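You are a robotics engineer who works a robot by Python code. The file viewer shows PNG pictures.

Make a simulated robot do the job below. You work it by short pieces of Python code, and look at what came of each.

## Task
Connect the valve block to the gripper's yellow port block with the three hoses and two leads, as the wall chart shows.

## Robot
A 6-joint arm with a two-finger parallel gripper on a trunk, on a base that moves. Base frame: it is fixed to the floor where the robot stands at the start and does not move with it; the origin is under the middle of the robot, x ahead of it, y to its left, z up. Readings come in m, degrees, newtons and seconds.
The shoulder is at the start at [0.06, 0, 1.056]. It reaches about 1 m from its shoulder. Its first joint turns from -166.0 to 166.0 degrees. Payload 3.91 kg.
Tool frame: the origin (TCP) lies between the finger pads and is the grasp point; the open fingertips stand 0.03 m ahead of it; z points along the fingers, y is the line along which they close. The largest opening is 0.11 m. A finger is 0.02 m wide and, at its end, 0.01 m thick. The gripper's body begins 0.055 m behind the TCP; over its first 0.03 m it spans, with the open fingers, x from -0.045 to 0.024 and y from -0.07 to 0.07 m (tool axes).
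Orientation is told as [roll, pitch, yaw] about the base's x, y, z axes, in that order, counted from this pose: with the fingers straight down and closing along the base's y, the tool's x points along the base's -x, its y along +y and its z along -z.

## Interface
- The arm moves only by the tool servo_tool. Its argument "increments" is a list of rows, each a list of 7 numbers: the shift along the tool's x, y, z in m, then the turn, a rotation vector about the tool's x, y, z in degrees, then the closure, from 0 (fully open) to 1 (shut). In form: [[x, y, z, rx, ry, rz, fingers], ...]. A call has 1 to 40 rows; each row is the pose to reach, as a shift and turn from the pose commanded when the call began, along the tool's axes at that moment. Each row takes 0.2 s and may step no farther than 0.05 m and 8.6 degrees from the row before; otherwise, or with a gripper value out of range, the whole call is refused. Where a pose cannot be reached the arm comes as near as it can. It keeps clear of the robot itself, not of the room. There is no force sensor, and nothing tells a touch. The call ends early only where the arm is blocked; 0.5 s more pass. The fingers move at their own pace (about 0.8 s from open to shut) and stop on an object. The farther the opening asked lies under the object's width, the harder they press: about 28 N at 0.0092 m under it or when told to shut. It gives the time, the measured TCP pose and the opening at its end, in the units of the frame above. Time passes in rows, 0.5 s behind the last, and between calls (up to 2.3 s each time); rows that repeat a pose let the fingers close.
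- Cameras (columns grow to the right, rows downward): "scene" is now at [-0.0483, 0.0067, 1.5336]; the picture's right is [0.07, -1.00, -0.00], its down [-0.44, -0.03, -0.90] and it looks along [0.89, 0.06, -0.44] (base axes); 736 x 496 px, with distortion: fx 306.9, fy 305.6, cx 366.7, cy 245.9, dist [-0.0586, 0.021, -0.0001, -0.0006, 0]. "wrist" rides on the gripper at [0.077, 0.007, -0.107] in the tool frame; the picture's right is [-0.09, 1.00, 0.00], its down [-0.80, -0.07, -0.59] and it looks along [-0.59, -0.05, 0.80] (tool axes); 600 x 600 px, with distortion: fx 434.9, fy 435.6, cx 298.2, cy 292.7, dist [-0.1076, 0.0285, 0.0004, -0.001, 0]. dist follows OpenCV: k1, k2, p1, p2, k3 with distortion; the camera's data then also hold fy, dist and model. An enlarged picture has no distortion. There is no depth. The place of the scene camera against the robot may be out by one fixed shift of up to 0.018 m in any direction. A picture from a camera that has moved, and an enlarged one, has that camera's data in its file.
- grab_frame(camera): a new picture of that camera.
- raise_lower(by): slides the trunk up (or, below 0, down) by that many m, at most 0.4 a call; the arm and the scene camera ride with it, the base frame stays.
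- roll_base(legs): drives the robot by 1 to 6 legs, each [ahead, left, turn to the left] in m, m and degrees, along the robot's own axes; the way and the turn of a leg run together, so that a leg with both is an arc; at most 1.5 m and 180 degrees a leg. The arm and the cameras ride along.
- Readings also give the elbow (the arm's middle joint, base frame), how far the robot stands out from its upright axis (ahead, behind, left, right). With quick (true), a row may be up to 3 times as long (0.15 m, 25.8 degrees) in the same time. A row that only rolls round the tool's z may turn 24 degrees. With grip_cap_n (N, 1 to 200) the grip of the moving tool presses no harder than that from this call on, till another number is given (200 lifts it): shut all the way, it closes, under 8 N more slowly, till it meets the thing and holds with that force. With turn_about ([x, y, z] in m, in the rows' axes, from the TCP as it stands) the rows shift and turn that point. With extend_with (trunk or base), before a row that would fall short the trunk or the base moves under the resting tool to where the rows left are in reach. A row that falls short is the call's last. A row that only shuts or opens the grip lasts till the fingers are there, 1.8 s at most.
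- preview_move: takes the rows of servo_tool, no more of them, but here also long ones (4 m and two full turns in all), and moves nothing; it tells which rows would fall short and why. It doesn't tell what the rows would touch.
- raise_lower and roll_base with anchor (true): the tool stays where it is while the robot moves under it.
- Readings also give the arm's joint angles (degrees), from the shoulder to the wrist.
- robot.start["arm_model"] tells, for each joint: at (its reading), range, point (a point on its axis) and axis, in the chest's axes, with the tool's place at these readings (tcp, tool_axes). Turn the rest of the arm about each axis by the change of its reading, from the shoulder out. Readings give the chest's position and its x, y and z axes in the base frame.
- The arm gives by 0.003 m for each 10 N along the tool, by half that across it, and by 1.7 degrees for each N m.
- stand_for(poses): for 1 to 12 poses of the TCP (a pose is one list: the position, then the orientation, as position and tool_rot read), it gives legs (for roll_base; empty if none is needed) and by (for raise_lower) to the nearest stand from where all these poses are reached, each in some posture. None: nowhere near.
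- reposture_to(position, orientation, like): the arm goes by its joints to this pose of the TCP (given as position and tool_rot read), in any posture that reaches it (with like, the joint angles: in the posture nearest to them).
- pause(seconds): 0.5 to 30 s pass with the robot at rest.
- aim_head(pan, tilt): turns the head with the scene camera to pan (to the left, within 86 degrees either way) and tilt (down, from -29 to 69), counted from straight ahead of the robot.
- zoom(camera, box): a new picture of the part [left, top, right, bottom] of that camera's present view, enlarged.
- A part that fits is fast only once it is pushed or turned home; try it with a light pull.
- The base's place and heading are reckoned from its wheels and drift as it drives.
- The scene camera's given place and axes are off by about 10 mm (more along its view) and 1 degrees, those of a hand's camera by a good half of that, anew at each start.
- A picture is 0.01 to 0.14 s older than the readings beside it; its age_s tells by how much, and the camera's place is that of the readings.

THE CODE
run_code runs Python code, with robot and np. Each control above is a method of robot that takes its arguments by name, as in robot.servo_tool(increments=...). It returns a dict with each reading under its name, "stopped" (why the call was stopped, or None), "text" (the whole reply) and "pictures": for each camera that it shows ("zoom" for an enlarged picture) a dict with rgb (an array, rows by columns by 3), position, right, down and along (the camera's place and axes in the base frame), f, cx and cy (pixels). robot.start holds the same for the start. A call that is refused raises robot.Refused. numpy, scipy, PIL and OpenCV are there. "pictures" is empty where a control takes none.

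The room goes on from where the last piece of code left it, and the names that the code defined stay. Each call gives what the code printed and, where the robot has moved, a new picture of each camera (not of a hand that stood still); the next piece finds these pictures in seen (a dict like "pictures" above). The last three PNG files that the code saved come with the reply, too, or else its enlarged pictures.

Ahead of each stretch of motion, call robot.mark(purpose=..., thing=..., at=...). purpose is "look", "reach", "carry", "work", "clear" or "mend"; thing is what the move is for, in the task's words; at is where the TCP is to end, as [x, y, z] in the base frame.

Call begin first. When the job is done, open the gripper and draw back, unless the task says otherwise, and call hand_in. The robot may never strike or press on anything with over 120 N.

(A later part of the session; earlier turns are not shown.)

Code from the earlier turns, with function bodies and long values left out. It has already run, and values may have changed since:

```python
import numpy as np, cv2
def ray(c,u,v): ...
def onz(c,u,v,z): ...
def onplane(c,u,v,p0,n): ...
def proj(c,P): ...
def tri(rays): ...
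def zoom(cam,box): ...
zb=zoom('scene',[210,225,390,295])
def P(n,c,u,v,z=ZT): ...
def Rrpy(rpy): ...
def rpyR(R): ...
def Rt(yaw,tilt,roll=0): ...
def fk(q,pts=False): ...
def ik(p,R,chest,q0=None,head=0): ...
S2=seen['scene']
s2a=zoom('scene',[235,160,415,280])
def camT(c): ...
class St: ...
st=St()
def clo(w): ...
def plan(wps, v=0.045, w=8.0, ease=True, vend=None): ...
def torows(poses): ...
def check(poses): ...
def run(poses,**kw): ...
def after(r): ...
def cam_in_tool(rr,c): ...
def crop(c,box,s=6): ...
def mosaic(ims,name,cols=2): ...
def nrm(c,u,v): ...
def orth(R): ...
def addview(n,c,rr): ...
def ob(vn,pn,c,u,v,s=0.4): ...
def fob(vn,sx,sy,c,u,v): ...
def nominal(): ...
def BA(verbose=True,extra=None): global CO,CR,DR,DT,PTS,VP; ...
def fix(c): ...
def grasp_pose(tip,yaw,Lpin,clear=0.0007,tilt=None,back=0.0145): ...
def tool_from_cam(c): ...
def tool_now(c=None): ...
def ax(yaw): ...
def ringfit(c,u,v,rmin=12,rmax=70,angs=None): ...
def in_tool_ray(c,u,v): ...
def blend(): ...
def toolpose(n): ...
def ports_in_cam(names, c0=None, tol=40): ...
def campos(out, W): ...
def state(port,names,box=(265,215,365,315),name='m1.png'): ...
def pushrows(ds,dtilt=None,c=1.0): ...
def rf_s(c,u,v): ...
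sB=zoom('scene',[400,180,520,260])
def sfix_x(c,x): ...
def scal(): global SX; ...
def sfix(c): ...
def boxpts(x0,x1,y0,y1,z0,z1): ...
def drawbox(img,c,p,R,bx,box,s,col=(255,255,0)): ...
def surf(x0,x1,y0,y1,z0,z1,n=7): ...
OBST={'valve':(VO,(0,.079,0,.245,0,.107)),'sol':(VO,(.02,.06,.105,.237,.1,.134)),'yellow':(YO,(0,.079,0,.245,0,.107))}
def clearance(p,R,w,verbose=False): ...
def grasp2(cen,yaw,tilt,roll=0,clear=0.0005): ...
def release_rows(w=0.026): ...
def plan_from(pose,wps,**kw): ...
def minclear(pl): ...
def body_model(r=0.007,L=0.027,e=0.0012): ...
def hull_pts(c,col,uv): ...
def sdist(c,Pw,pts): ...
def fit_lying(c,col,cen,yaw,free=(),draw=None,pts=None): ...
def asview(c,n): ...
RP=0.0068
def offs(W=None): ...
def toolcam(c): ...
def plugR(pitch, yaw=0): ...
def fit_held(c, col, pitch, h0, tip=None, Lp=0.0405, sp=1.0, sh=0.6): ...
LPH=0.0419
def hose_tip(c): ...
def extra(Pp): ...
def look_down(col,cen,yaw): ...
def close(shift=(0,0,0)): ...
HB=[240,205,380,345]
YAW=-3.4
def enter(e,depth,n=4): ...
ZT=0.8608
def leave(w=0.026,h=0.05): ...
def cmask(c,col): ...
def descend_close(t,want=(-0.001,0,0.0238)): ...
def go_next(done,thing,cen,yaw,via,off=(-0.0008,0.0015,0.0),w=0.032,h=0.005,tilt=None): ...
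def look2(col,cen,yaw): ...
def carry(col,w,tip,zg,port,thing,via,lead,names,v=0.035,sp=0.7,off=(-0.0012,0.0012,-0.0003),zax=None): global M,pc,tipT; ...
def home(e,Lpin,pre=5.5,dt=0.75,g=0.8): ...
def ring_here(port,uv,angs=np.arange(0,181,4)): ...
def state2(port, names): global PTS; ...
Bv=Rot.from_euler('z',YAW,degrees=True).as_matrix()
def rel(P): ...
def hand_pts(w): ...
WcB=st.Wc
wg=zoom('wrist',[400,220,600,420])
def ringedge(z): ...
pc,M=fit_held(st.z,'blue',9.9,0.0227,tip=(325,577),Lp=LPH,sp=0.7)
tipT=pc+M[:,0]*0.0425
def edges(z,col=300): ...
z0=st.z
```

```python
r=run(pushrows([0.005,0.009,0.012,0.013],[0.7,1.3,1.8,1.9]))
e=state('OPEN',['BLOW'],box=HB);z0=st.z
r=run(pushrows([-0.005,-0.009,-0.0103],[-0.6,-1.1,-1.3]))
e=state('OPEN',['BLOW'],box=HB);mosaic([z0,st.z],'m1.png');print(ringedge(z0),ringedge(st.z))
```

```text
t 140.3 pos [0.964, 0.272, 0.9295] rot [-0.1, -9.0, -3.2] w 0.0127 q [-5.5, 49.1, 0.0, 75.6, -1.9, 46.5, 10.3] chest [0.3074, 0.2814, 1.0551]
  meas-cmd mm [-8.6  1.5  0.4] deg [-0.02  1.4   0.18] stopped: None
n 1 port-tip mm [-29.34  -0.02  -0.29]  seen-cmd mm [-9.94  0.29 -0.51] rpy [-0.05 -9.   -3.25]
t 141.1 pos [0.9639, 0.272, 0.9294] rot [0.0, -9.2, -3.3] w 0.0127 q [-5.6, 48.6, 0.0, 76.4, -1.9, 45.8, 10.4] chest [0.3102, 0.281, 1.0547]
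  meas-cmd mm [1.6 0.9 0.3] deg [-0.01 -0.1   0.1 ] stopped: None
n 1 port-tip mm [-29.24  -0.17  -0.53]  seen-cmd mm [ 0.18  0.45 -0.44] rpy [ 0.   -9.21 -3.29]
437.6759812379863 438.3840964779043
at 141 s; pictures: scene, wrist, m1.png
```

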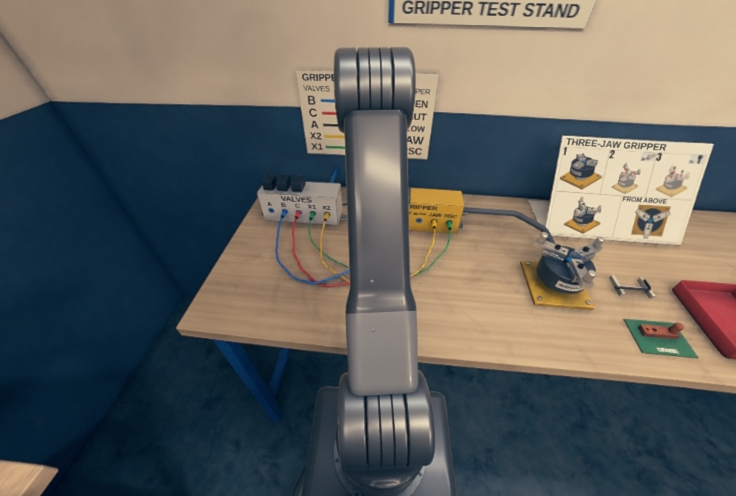

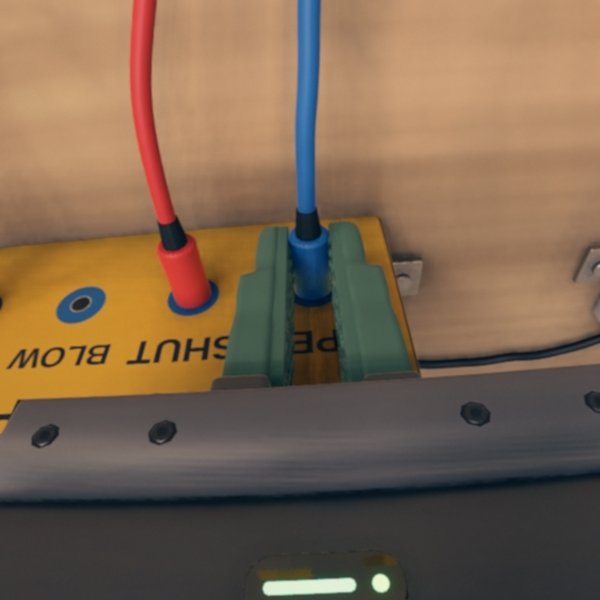

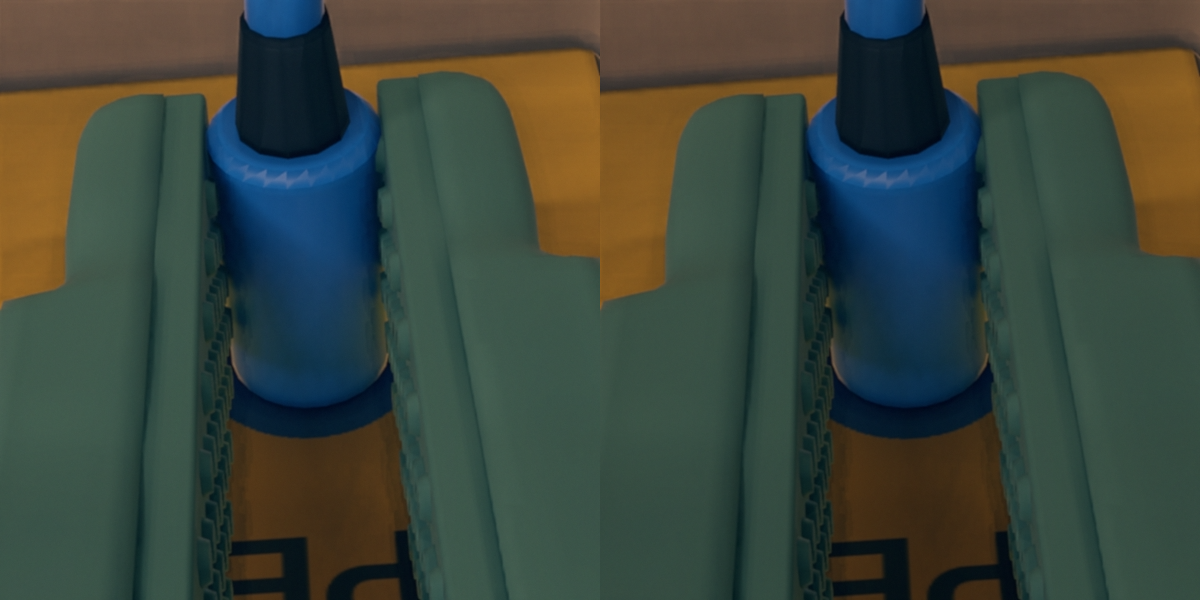

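```python
def blk(P): return (Bv.T@(np.array(P)-np.array([PTS['DISC'][0],PTS['DISC'][1],ZT]))).round(4)
print('valve X2',blk(PTS['X2']),'A',blk(PTS['A']),'OPEN',blk(PTS['OPEN']))
for uv in [(55,400),(200,396),(400,378),(595,332)]: P_=onz(fix(wg),*uv,ZT+0.003);print('hose',P_,blk(P_))
P_=onz(sfix(sB),407,210,ZT+RP);print('right tip',P_,blk(P_))
P_=onz(fix(WcB),502,279,ZT+RP);print('left tip',P_,blk(P_))
c=sfix(s2a);zt=0.9705
print('valve back top',blk(onz(c,432,104,zt)),'yellow back top',blk(onz(c,598,114,zt)),'table back',blk(onz(c,500,117,ZT)),blk(onz(sfix(sB),600,108,ZT)))
wall=onz(c,500,117,ZT)
print('pipe end',blk(onplane(c,416,40,wall+ax(YAW)*0.02,ax(YAW))),blk(onplane(c,416,40,wall,ax(YAW))))
# the first stand, shifted so that the ports agree
c0=sfix(zb);sh=PTS['X2']-onz(c0,271,277,PTS['X2'][2]);c0['position']=c0['position']+sh;print(sh)
print('pipe end',tri([ray(c0,337,155),ray(c,416,40)]),blk(tri([ray(c0,337,155),ray(c,416,40)])[0]))
P_=onz(c0,727,285,ZT+RP);print('right tip S0',blk(P_),blk(onz(c0,699,283,ZT+RP)))
print('conduit',blk(tri([ray(c0,686,264),ray(sfix(sB),386,187)])[0]))
print('wall (chart corner)',blk(tri([ray(c0,247,107),ray(sfix(S2),307,152)])[0]))
mosaic([crop(WcB,(440,180,560,340),4),sB],'m1.png')
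```

```text
valve X2 [-0.0003  0.3806  0.0445] A [-0.0003  0.5638  0.0445] OPEN [0.0001 0.1832 0.0445]
hose [1.1032 0.3293 0.8638] [0.1181 0.2495 0.003 ]
hose [1.1071 0.3623 0.8638] [0.12   0.2827 0.003 ]
hose [1.1073 0.4066 0.8638] [0.1176 0.3269 0.003 ]
hose [1.0964 0.4444 0.8638] [0.1044 0.3641 0.003 ]
right tip [1.0703 0.0067 0.8676] [ 0.1044 -0.0744  0.0068]
left tip [1.1149 0.7327 0.8676] [0.1059 0.6529 0.0068]
valve back top [0.0758 0.3466 0.1097] yellow back top [0.0758 0.2159 0.1097] table back [0.2303 0.3181 0.    ] [ 0.2277 -0.2033  0.    ]
pipe end [0.2503 0.3968 0.064 ] [0.2303 0.392  0.0756]
[-0.006  -0.0016  0.    ]
pipe end (array([1.2264, 0.4653, 0.9349]), [1.4328161859521235e-05, 1.4328161859560395e-05]) [0.233  0.3926 0.0741]
right tip S0 [ 0.1044 -0.0753  0.0068] [ 0.1049 -0.0456  0.0068]
conduit [ 0.028  -0.0396  0.075 ]
wall (chart corner) [0.2414 0.4979 0.1277]
at 141 s; pictures: m1.png
```

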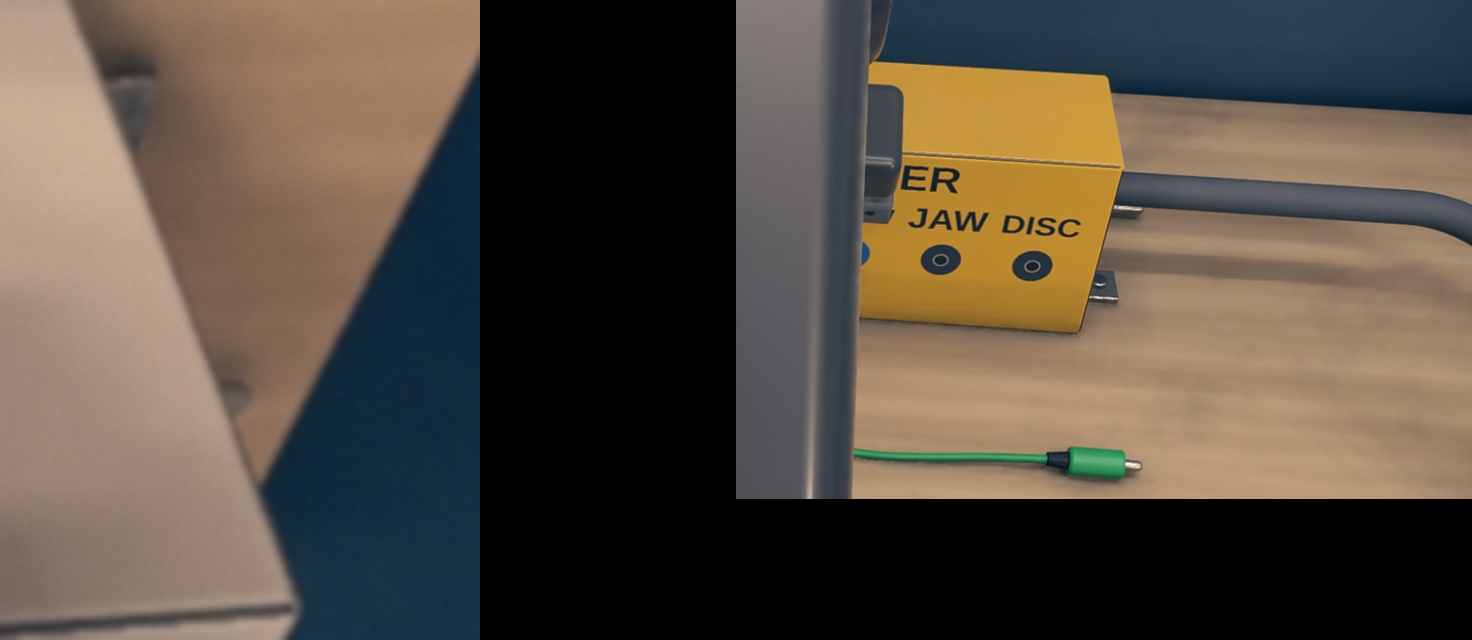

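```python
def unblk(u,v,h): return Bv@np.array([u,v,h])+np.array([PTS['DISC'][0],PTS['DISC'][1],ZT])
O0=unblk(0,0,0)
OBST['wall']=(O0,(0.235,0.5,-1,1,-1,1));OBST['pipe']=(O0,(0.07,0.24,0.385,0.401,0.066,0.084))
ph=unblk(0.120,0.285,0.030);Rh=Rt(90+YAW,0);print(ph,clearance(ph,Rh,0.03))
rel_,up=leave()
robot.mark(purpose='clear',thing='blue hose in OPEN',at=up.tolist())
r=run(rel_+plan_from(rel_[-1],[(up,st.R,clo(0.026))],ease=False,v=0.03))
Wo=robot.grab_frame(camera='wrist')['pictures']['wrist']
off=np.array([-0.0012,0.0015,-0.0005])
stop=ph-off+[0,0,0.018]
pl=plan([(np.array([1.0,0.335,1.025]),Rt(40,5),clo(0.03)),(stop+[-0.012,0,0.06],Rt(80,0),clo(0.03)),(stop,Rh,clo(0.03))]);minclear(pl);check(pl)
```

```text
[1.1072 0.3646 0.8908] (0.0149, 'cam', 'yellow')
t 142.3 pos [0.9439, 0.275, 0.9779] rot [0.0, -9.2, -3.3] w 0.0265 q [-6.0, 42.5, 0.0, 78.3, -1.9, 50.0, 10.7] chest [0.3091, 0.2808, 1.0562]
  meas-cmd mm [-2.4  2.9 -1.2] deg [-0.01 -0.1   0.1 ] stopped: None
min clearance (0.0081, 'fing', 'yellow') row 1 of 13
q min [-11.2  42.5  27.6  -1.2  52.6 -75.4   0. ] max [-6.3 73.  76.3  2.7 83.1  6.2  0. ]
every row is in reach
at 142 s; pictures: scene, wrist
```

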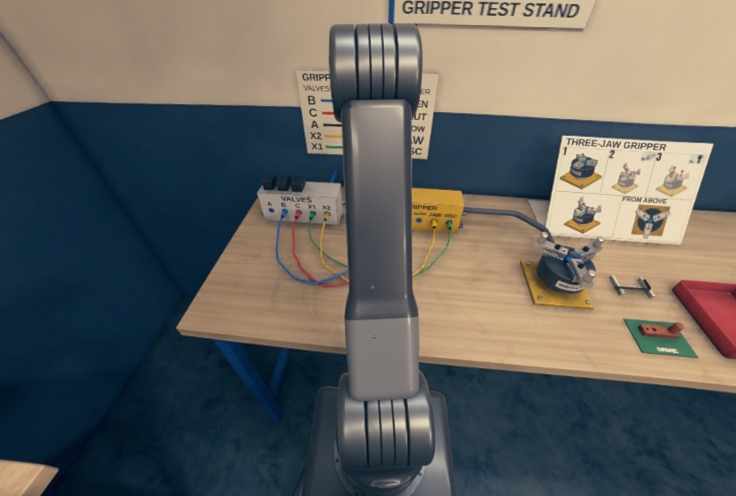

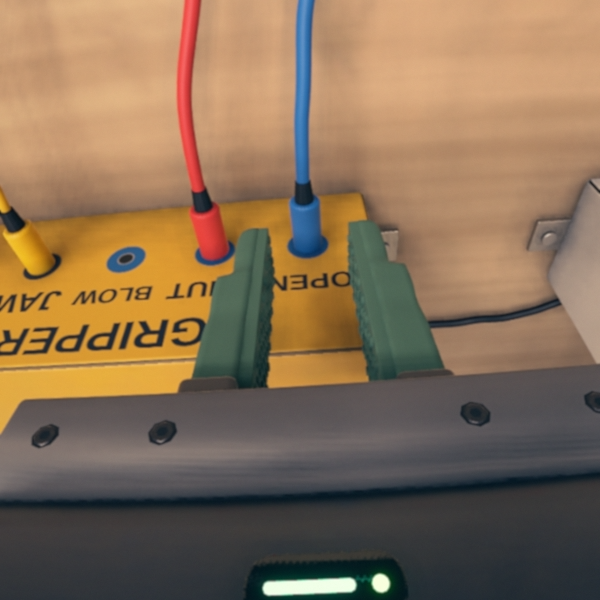

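```python
pl=plan([(np.array([0.958,0.305,1.018]),Rt(14,7),clo(0.03)),(np.array([1.02,0.352,1.035]),Rt(48,3),clo(0.03)),(stop+[-0.012,0,0.07],Rt(82,0),clo(0.03)),(stop,Rh,clo(0.03))]);minclear(pl);check(pl)
robot.mark(purpose='reach',thing='black hose, middle',at=ph.tolist())
r=run(pl)
Wk=robot.grab_frame(camera='wrist')['pictures']['wrist'];pm,Rm=tool_now(Wk);print(pm,blk(pm))
wk=zoom('wrist',[210,130,410,330]);wk2=zoom('wrist',[150,250,450,400]);mosaic([wk,wk2],'m1.png')
```

```text
min clearance (0.0152, 'fing', 'yellow') row 1 of 14
q min [-11.2  41.7  27.6  -1.1  52.9 -75.4   0. ] max [-6.4 73.  76.4  1.9 83.8  6.4  0. ]
every row is in reach
t 145.6 pos [1.108, 0.365, 0.9084] rot [0.2, 0.1, 86.5] w 0.0295 q [-11.2, 72.7, 0.0, 28.2, -0.1, 79.1, -75.0] chest [0.3101, 0.2815, 1.0561]
  meas-cmd mm [-0.4  1.9 -0.9] deg [-0.09  0.21 -0.1 ] stopped: None
[1.1094 0.3661 0.9081] [0.1221 0.2867 0.0473]
at 146 s; pictures: scene, wrist, m1.png
```

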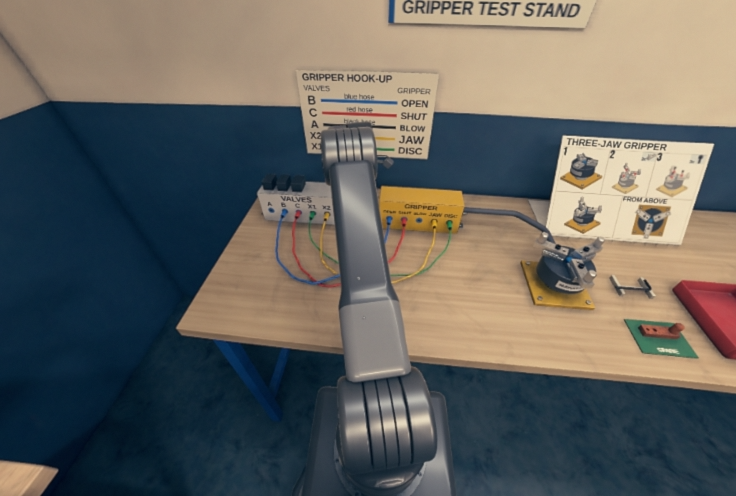

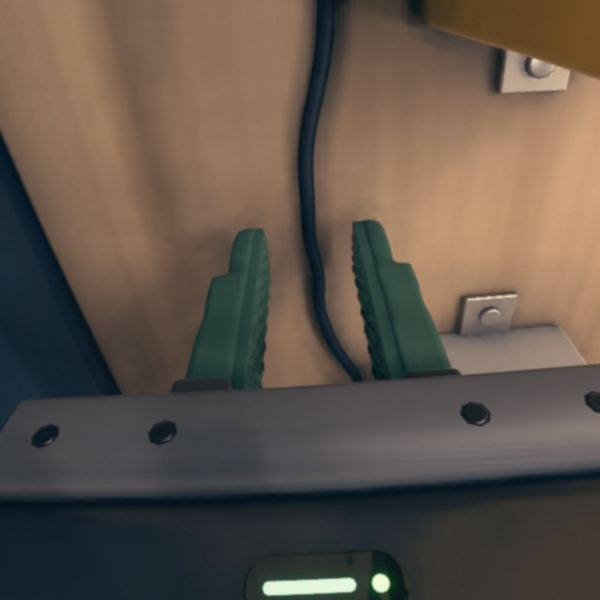

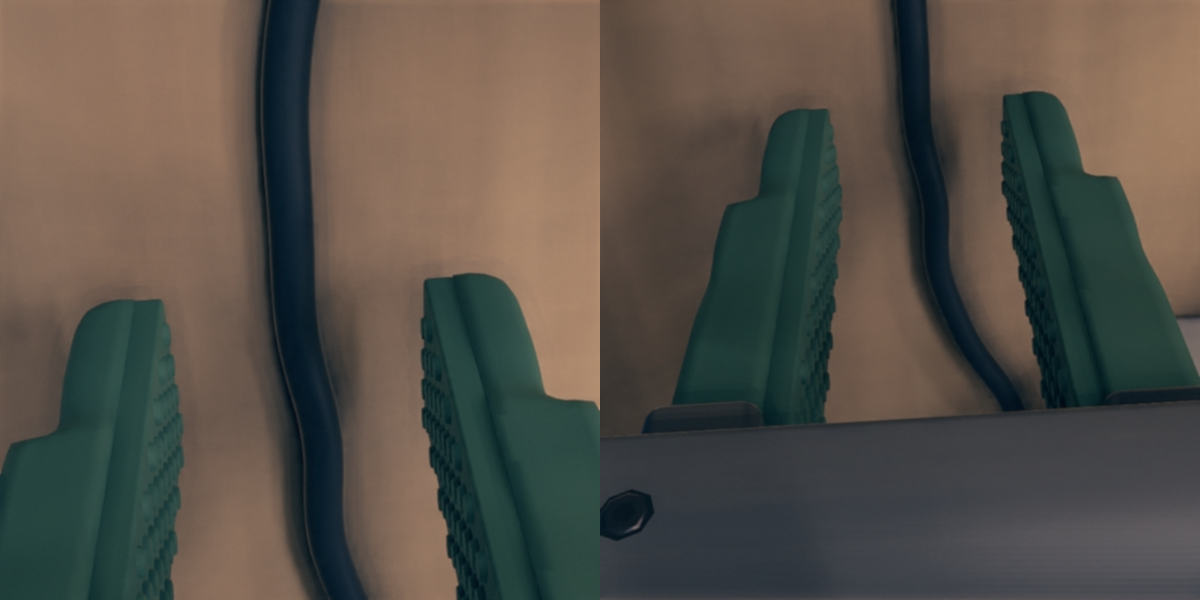

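```python
for uv in [(287,150),(290,250),(294,320),(312,400)]: print(Rm.T@(onz(fix(wk),*uv,ZT+0.003)-pm))
print(np.linalg.norm(onz(fix(wk),266,250,ZT+0.003)-onz(fix(wk),314,250,ZT+0.003)))
zt=(pm[2]+st.mp[2])/2;d=np.array([0,0,(ZT+0.0288)-zt])+st.R@[0,-0.0005,0];print(d)
p=st.p+d
r=run([(st.p+d*0.55,st.R,clo(0.026)),(st.p+d*0.9,st.R,clo(0.02)),(p,st.R,clo(0.016)),(p,st.R,1.0),(p,st.R,1.0),(p,st.R,1.0)])
w=zoom('wrist',[255,200,365,310]);mosaic([w],'m1.png');print(tool_now()[0])
```

```text
[0.0211 0.0005 0.0443]
[ 0.0076 -0.      0.0443]
[-0.0027 -0.0002  0.0443]
[-0.0156  0.0014  0.0443]
0.006224297857796819
[ 0.0005 -0.     -0.0186]
t 147.5 pos [1.1086, 0.3653, 0.8904] rot [0.3, 0.2, 86.5] w 0.0052 q [-11.2, 74.1, 0.0, 28.1, -0.1, 77.9, -75.0] chest [0.3098, 0.2814, 1.0561]
  meas-cmd mm [-0.3  2.2 -0.3] deg [-0.18  0.31 -0.1 ] stopped: None
[1.1093 0.3654 0.8888]
at 148 s; pictures: scene, wrist, m1.png
```

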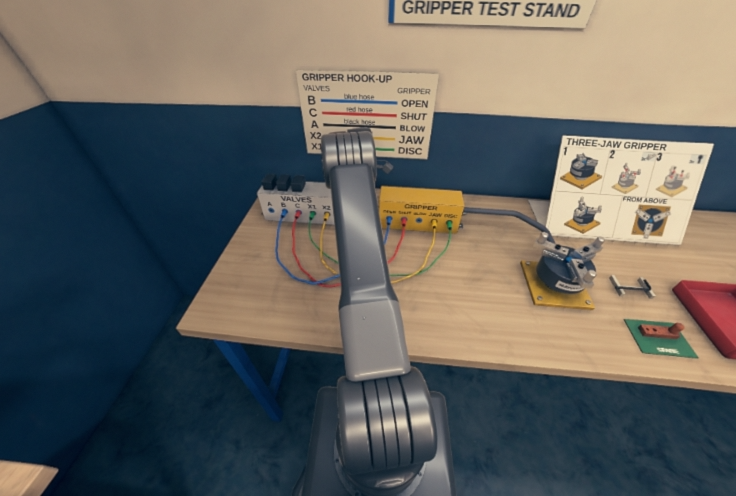

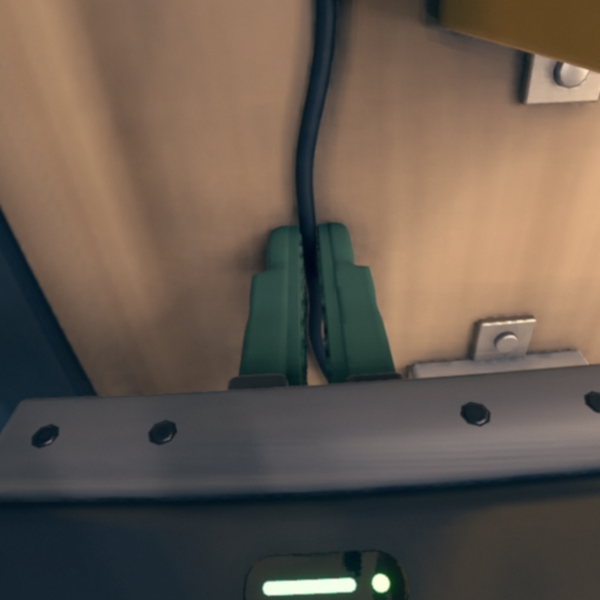

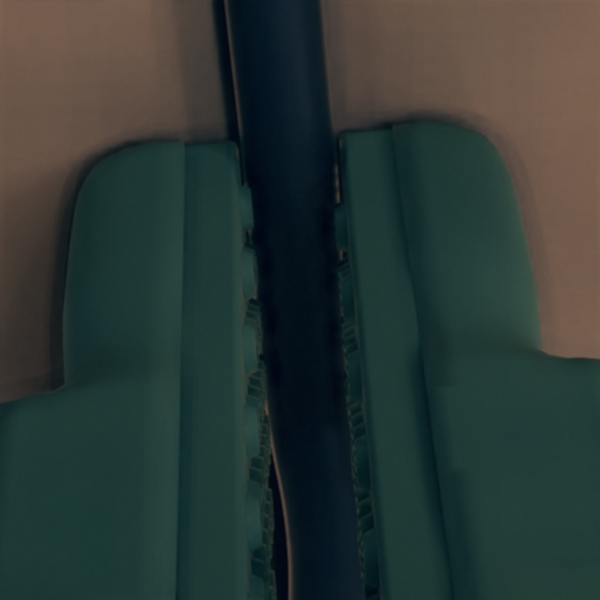

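```python
w1=unblk(0.112,0.283,0.11);w2=unblk(0.06,0.282,0.215);w3=unblk(-0.03,0.282,0.245)
pl=plan([(w1,Rh,1.0),(w2,Rh,1.0),(w3,Rh,1.0)],v=0.028);minclear(pl);check(pl)
robot.mark(purpose='carry',thing='black hose, out through the gap',at=unblk(-0.37,0.283,0.035).tolist())
r=run(pl)
sz=zoom('scene',[240,150,480,310])
```

```text
min clearance (0.0271, 'box', 'valve') row 0 of 12
q min [-14.5  40.7  28.    0.1  78.9 -75.4   0. ] max [-11.   73.1  58.    0.1  87.9 -71.9   0. ]
every row is in reach
t 150.4 pos [0.9575, 0.3721, 1.1032] rot [0.3, 0.2, 86.5] w 0.0052 q [-14.8, 40.9, 0.0, 57.6, -0.1, 81.7, -71.4] chest [0.3105, 0.2822, 1.0555]
  meas-cmd mm [ 0.2  1.6 -2.6] deg [-0.18  0.31 -0.1 ] stopped: None
at 150 s; pictures: scene, wrist, 511_zoom.png
```

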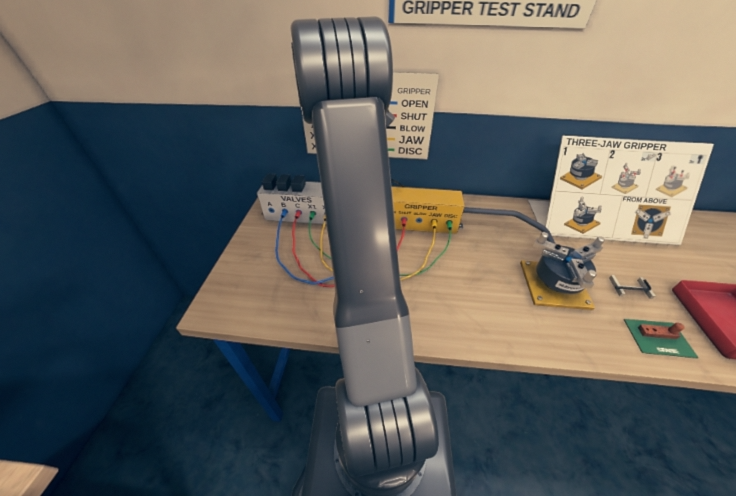

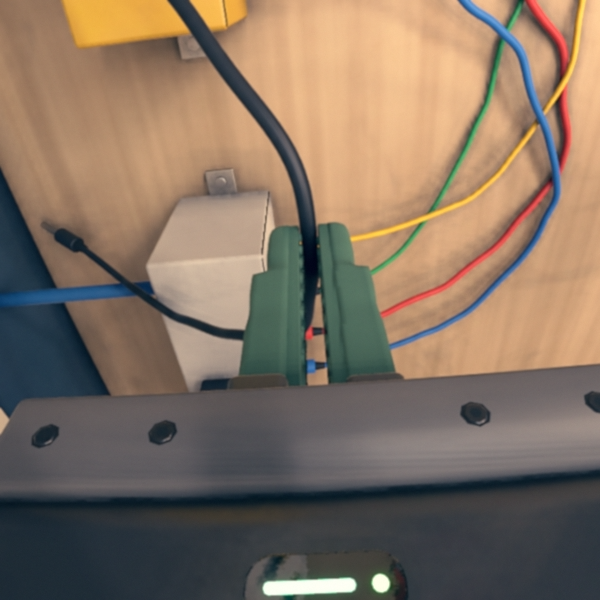

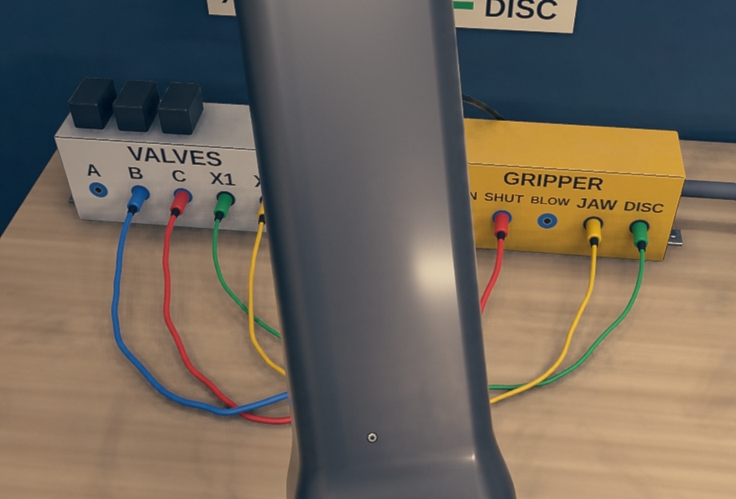

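```python
w4=unblk(-0.005,0.282,0.36);w5=unblk(-0.045,0.295,0.485)
pl=plan([(w4,Rh,1.0),(w5,Rh,1.0)],v=0.028);check(pl)
r=run(pl)
sz=zoom('scene',[210,90,510,290])
```

```text
q min [-16.2  37.9  23.7  -0.3  83.6 -72.6   0. ] max [-13.7  42.3  55.6   0.1 115.  -70.2   0.9]
would fall short: row 10, 11 (row 10: joint 5 at its end (1 is at the shoulder); short by 0.023 m and 0.0 degrees; the last pose is in reach with the trunk moved by 0.05 m; with extend_with the robot looks for a place from which the rows are in reach)
t 153.0 pos [0.9593, 0.3823, 1.3157] rot [-0.2, 0.1, 86.5] w 0.0052 q [-15.6, 41.4, 0.0, 23.2, -0.3, 115.1, -70.8] chest [0.3104, 0.2822, 1.0555]
  meas-cmd mm [ 16.2  -2.1 -30.1] deg [-0.11 -0.19 -0.1 ] stopped: None
clock: 153.0
position: [0.9593, 0.3823, 1.3157]
tool_rot: [-0.2, 0.1, 86.5]
width: 0.0052
joint angles: [-15.6, 41.4, 0.0, 23.2, -0.3, 115.1, -70.8]
elbow: [0.6032, 0.3485, 1.4126]
out of reach, approached as far as the arm can: row 10 (row 10: joint 5 at its end (1 is at the shoulder); short by 0.025 m and 0.0 degrees)
joints allow a turn about the tool's z of: [240.0, -100.0]
trunk travel left (down, up): [-0.471, 0.069]
robot x, y, heading: [0.3039, 0.2819, 0.2]
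stands out: [0.709, 0.28, 0.28, 0.28]
chest position: [0.3104, 0.2822, 1.0555]
chest axes: [[1.0, 0.0046, -0.0015], [-0.0046, 1.0, -0.0005], [0.0015, 0.0005, 1.0]]
head pan, tilt: [3.0, 44.0]
at 154 s; pictures: scene, wrist, 515_zoom.png
```

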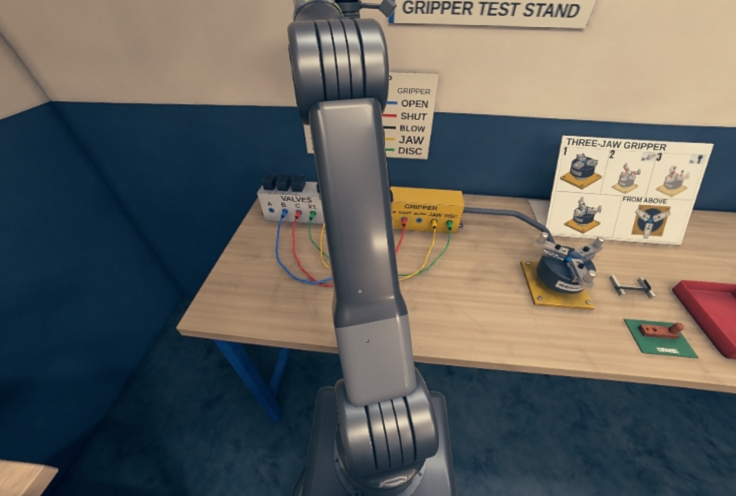

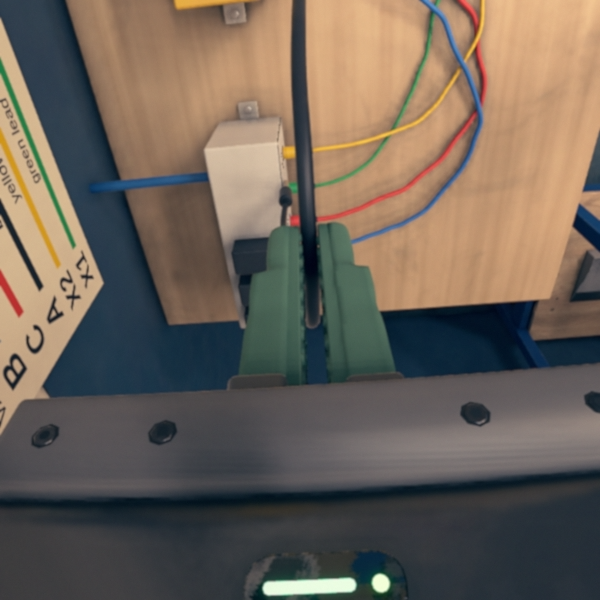

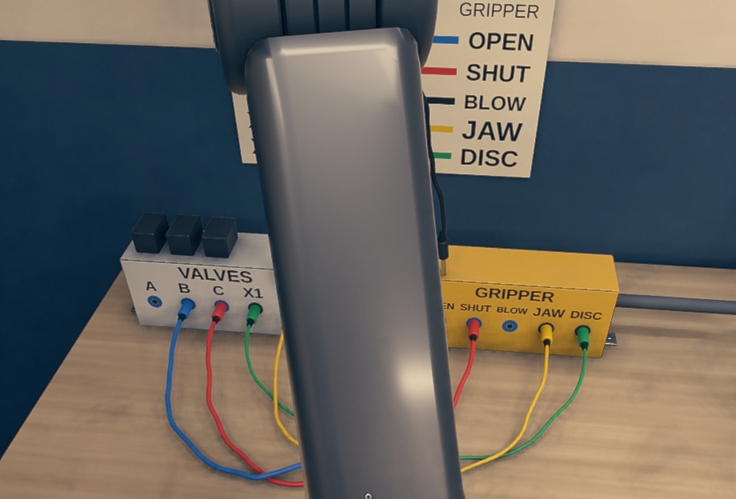

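```python
Wh=seen['wrist'];pm,Rm=tool_now(Wh)
st.p=(pm+st.mp)/2-np.array([-0.0008,0.0015,-0.0005]);st.R=Rh
print(blk(st.p))
s1=zoom('scene',[365,150,425,215]);w1_=zoom('wrist',[245,155,335,245])
for n,uv in dict(tip=(443,275),neck=(443,258),boot=(442,232)).items():
    for u_ in (-0.03,-0.01): print(n,blk(onplane(sfix(sz),*uv,unblk(u_,0,0),ax(YAW))))
o,d=ray(fix(Wh),286,197)
for h in (0.12,0.15,0.18): print('left',blk(o+d*(ZT+h-o[2])/d[2]))
mosaic([s1,w1_],'m1.png')
```

```text
[-0.0265  0.2918  0.4546]
tip [-0.03    0.1803  0.1382]
tip [-0.01    0.1809  0.1241]
neck [-0.03    0.1815  0.1618]
neck [-0.01    0.1821  0.1484]
boot [-0.03    0.1843  0.1962]
boot [-0.01    0.185   0.1837]
left [0.0007 0.4049 0.12  ]
left [-0.0012  0.3917  0.15  ]
left [-0.0032  0.3786  0.18  ]
at 157 s; pictures: m1.png
```

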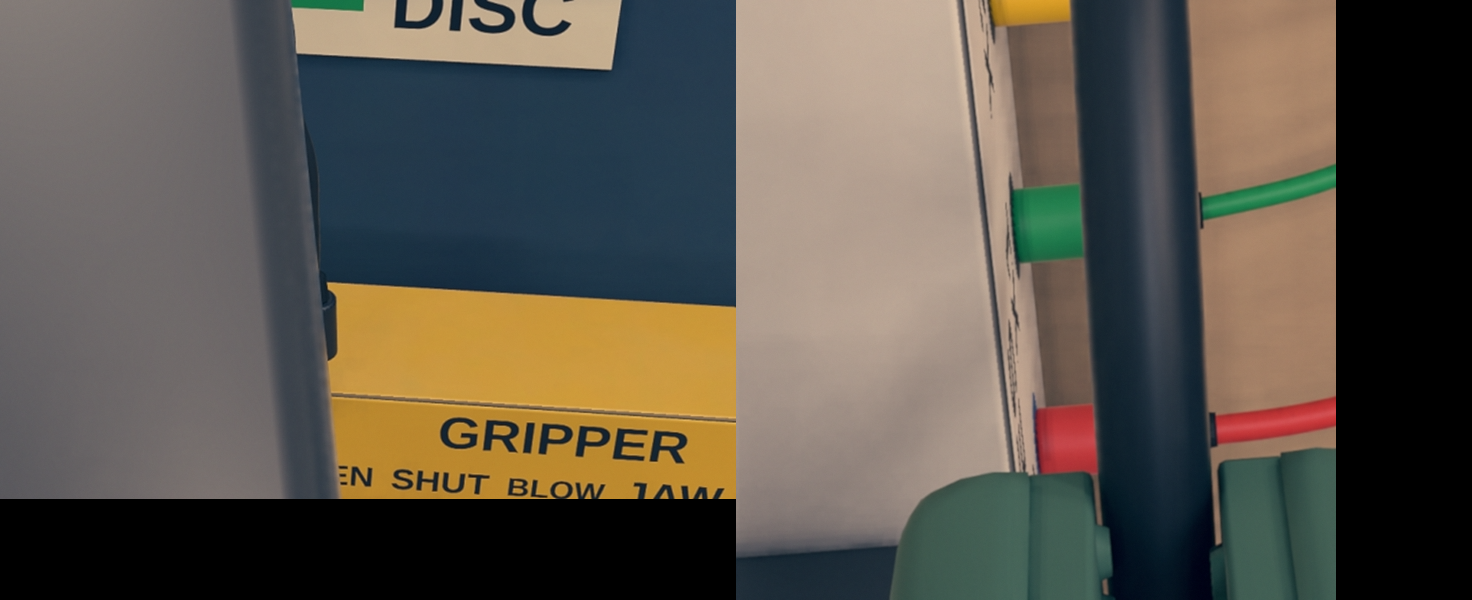

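```python
def safe_run(pl,**kw):
    t=robot.preview_move(increments=torows(pl))['text']
    if 'every row is in reach' not in t: print('NOT RUN:',t);return None
    return run(pl,**kw)
Rl=Rt(0,0)
pl=plan([(np.array([0.87,0.27,1.305]),Rt(62,0),1.0),(np.array([0.765,0.09,1.275]),Rt(22,0),1.0),(np.array([0.722,-0.02,1.215]),Rl,1.0)],v=0.028,w=5.5);check(pl)
robot.mark(purpose='carry',thing='black hose, to the free patch of the bench',at=[0.72,0.27,0.905])
r=safe_run(pl)
sz=zoom('scene',[400,130,640,360])
```

```text
q min [-14.4  16.2  26.7   0.   89.  -69.3   0. ] max [ 33.   39.4  70.9   0.1 113.9 -32.8   0. ]
every row is in reach
t 164.9 pos [0.721, -0.0171, 1.2157] rot [0.0, -0.3, -0.1] w 0.0052 q [32.5, 19.5, 0.0, 71.6, 0.1, 88.6, -32.2] chest [0.3083, 0.2809, 1.056]
  meas-cmd mm [-1.   2.9  0.7] deg [-0.  -0.3 -0.1] stopped: None
at 166 s; pictures: scene, wrist, 522_zoom.png
```

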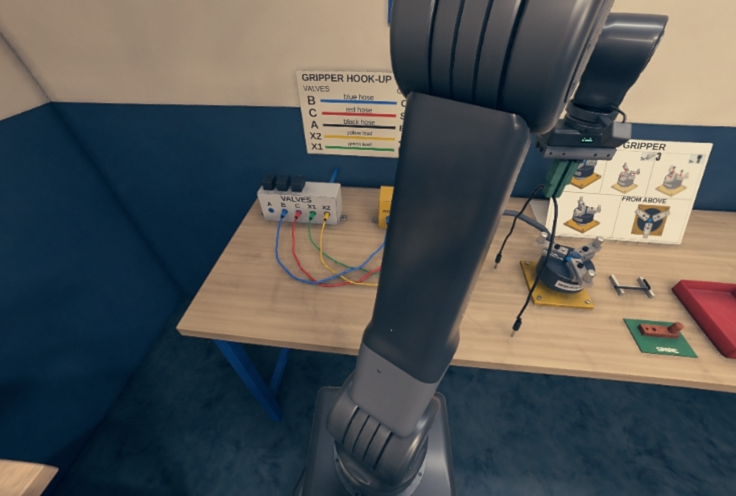

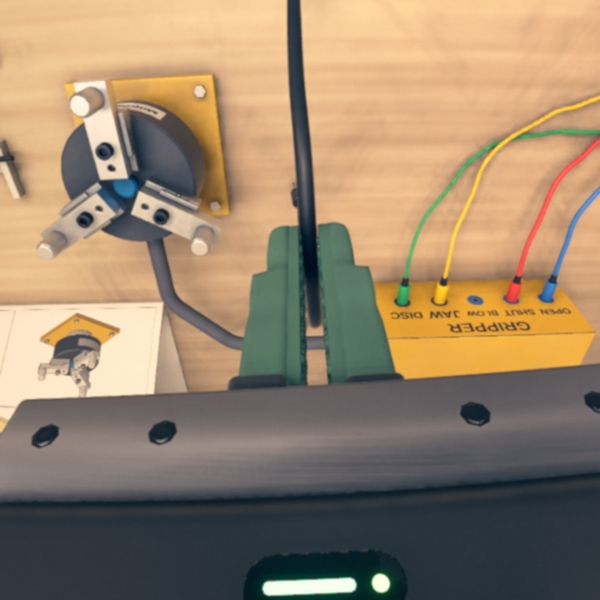

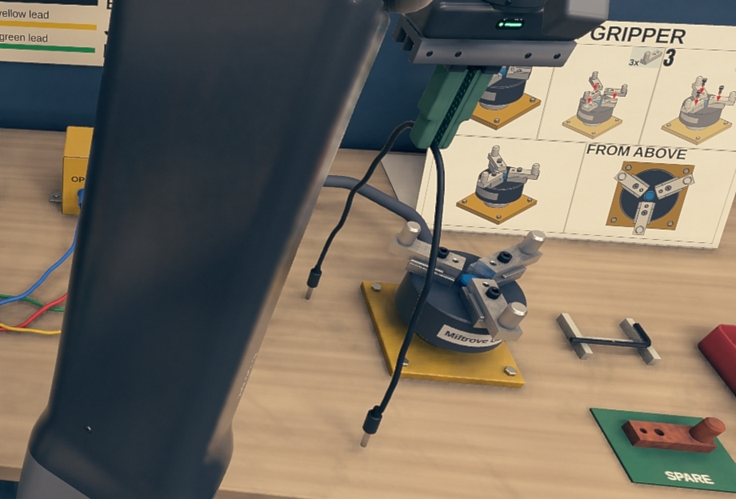

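```python
for uv in [(308,298),(363,446)]: print(onplane(sfix(sz),*uv,np.array([0,-0.018,0]),np.array([0,1.,0])))
wp=[([0.722,0.0,1.183]),([0.722,0.07,1.15]),([0.721,0.165,1.085]),([0.719,0.235,1.0]),([0.716,0.265,0.935]),([0.715,0.268,0.905])]
pl=plan([(np.array(p),Rl,1.0) for p in wp],v=0.03)
r=safe_run(pl)
sz=zoom('scene',[400,220,600,370])
```

```text
[ 0.8009 -0.018   0.8914]
[ 0.5859 -0.018   0.9046]
t 172.9 pos [0.7128, 0.2691, 0.9032] rot [-0.1, -0.3, -0.1] w 0.0052 q [-8.5, 33.2, 0.0, 115.6, -0.2, 30.9, 8.9] chest [0.3079, 0.2813, 1.0562]
  meas-cmd mm [-2.2  1.1 -1.8] deg [-0.1 -0.3 -0.1] stopped: None
at 173 s; pictures: scene, wrist, 526_zoom.png
```

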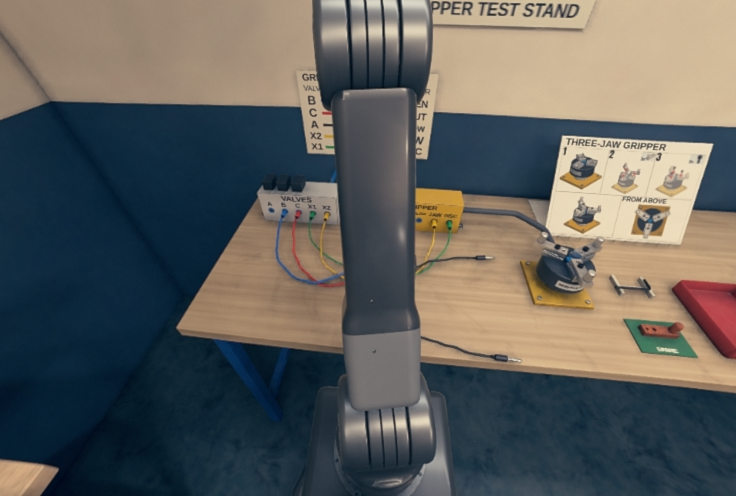

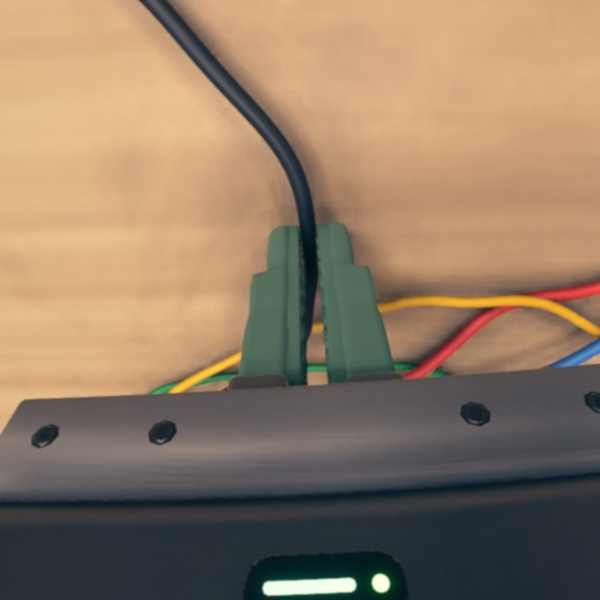

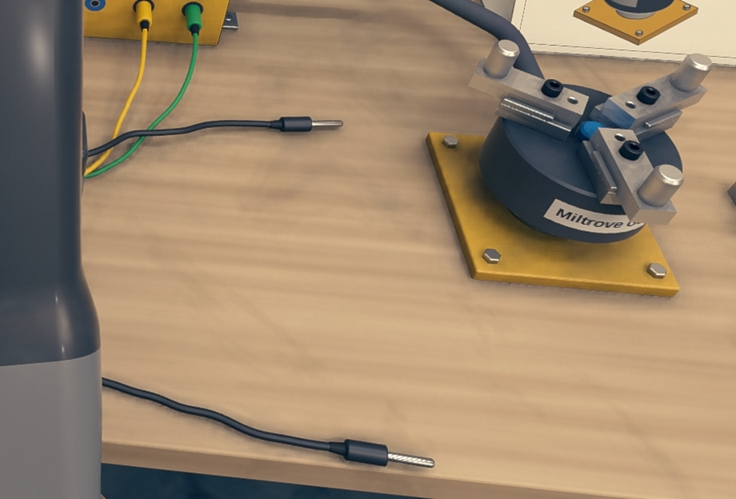

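```python
c=sfix(sz)
for n,uv in dict(nearC=(365,453),nearTip=(434,464),leg1=(300,442),leg2=(200,411),leg3=(105,382),farC=(296,124),farTip=(342,123),farleg=(200,126)).items(): print(n,onz(c,*uv,ZT+(RP if 'leg' not in n else 0.003)))
for uv in [(110,444),(365,477),(500,493)]: print('edge',onz(c,*uv,ZT))
```

```text
nearC [0.5552 0.0212 0.8676]
nearTip [ 0.5501 -0.0225  0.8676]
leg1 [0.5625 0.0615 0.8638]
leg2 [0.5814 0.126  0.8638]
leg3 [0.5999 0.1905 0.8638]
farC [0.8616 0.0036 0.8676]
farTip [ 0.8651 -0.0376  0.8676]
farleg [0.8581 0.0881 0.8638]
edge [0.5551 0.1898 0.8608]
edge [0.5418 0.0225 0.8608]
edge [ 0.536  -0.0629  0.8608]
at 173 s; pictures: none, as the robot has not moved
```

```python
pl=plan([(np.array([0.735,0.288,0.922]),Rt(10,0),1.0),(np.array([0.757,0.312,0.922]),Rt(20,0),1.0)],v=0.02)
r=safe_run(pl)
sz=zoom('scene',[400,220,600,370])
```

```text
t 174.2 pos [0.7565, 0.3119, 0.9208] rot [-0.1, -0.1, 20.0] w 0.0052 q [-14.0, 34.0, 0.0, 107.9, -0.2, 37.9, -5.6] chest [0.3081, 0.2816, 1.0562]
  meas-cmd mm [-0.5 -0.1 -1.2] deg [-0.06 -0.13 -0.  ] stopped: None
at 174 s; pictures: scene, wrist, 530_zoom.png
```

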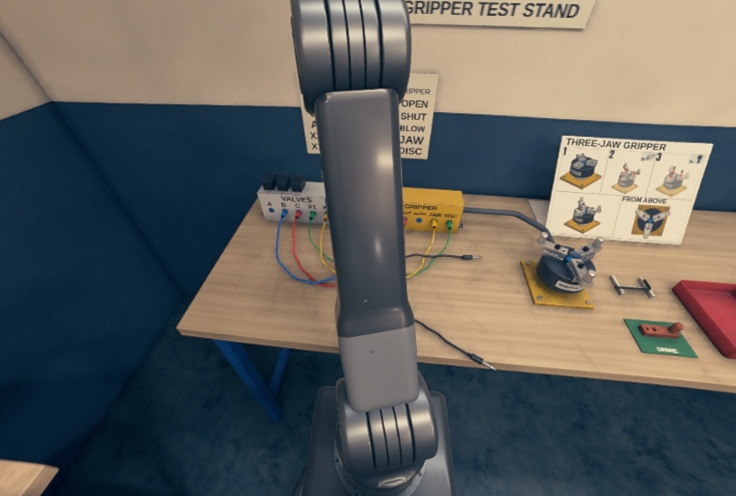

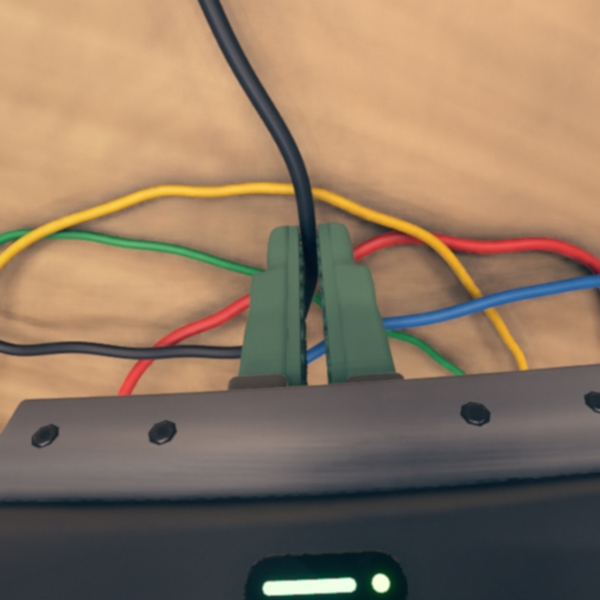

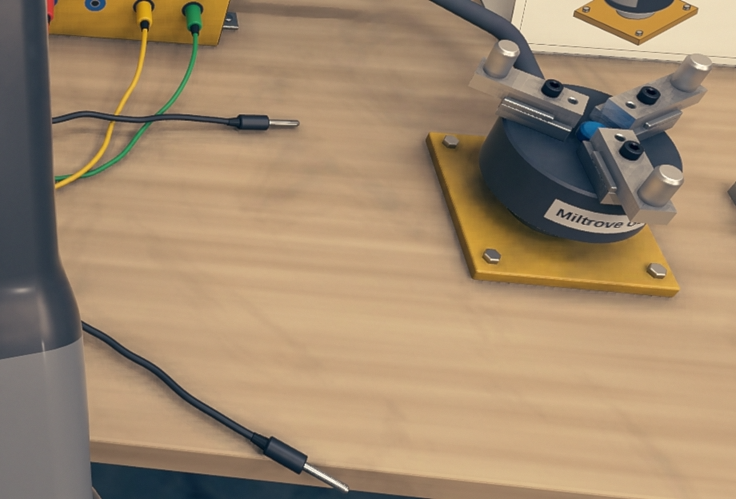

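```python
robot.mark(purpose='mend',thing='black hose, near plug in from the bench edge',at=[0.789,0.345,0.918])
pl=plan([(np.array([0.789,0.345,0.918]),Rt(20,0),1.0)],v=0.018)
r=safe_run(pl)
sz=zoom('scene',[390,220,590,370])
```

```text
t 175.7 pos [0.7885, 0.3459, 0.9169] rot [-0.1, -0.2, 19.9] w 0.0052 q [-17.3, 37.3, 0.0, 101.8, -0.1, 40.6, -2.2] chest [0.3081, 0.2816, 1.0562]
  meas-cmd mm [-0.5  0.9 -1.1] deg [-0.03 -0.22 -0.1 ] stopped: None
at 176 s; pictures: scene, wrist, 534_zoom.png
```

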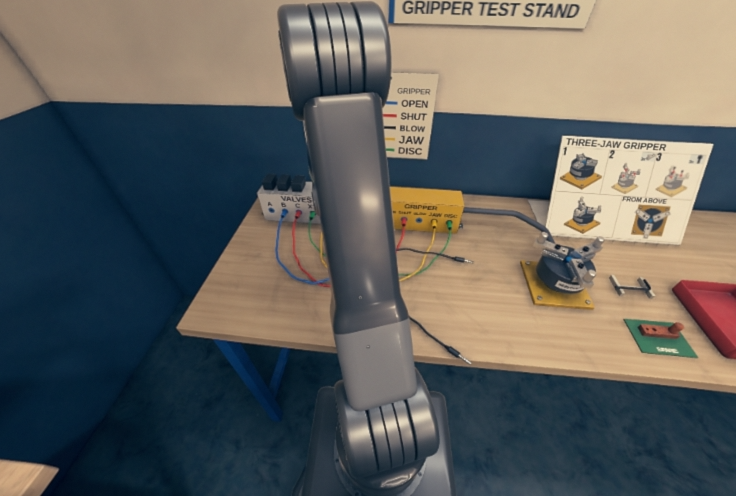

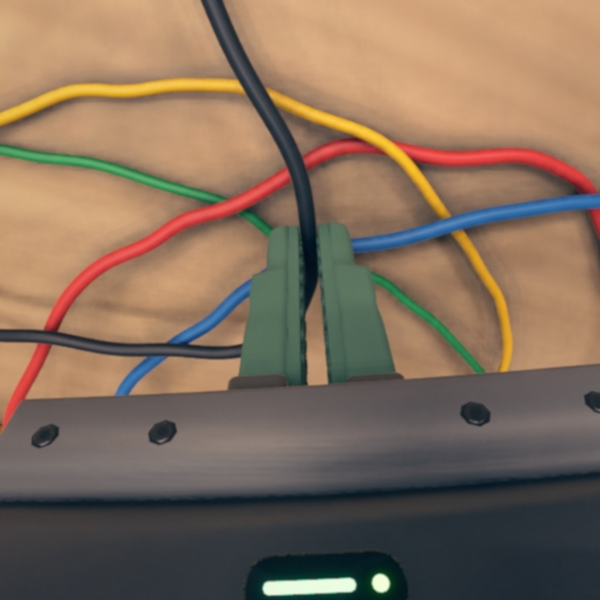

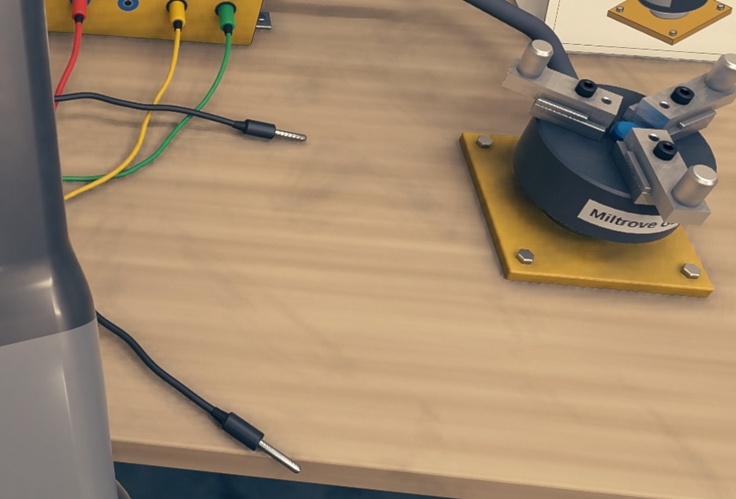

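```python
p0=st.p.copy();up=p0+[0.005,-0.02,0.06]
robot.mark(purpose='clear',thing='black hose',at=up.tolist())
rows=[(p0,st.R,clo(0.02)),(p0,st.R,clo(0.03))]
r=safe_run(rows+plan_from(rows[-1],[(p0+[0,0,0.025],Rt(16,2),clo(0.03)),(up,Rt(2,5),clo(0.03))],v=0.025,ease=False))
sz=zoom('scene',[390,220,590,370]);sk=zoom('scene',[425,235,485,282]);mosaic([sz,sk],'m1.png')
```

```text
t 177.7 pos [0.792, 0.327, 0.9783] rot [-0.1, -5.1, 1.9] w 0.0299 q [-15.2, 28.8, 0.0, 102.6, -1.8, 43.5, 14.7] chest [0.3079, 0.2815, 1.0562]
  meas-cmd mm [-2.   2.   0.3] deg [-0.1  -0.1  -0.11] stopped: None
at 178 s; pictures: scene, wrist, m1.png
```

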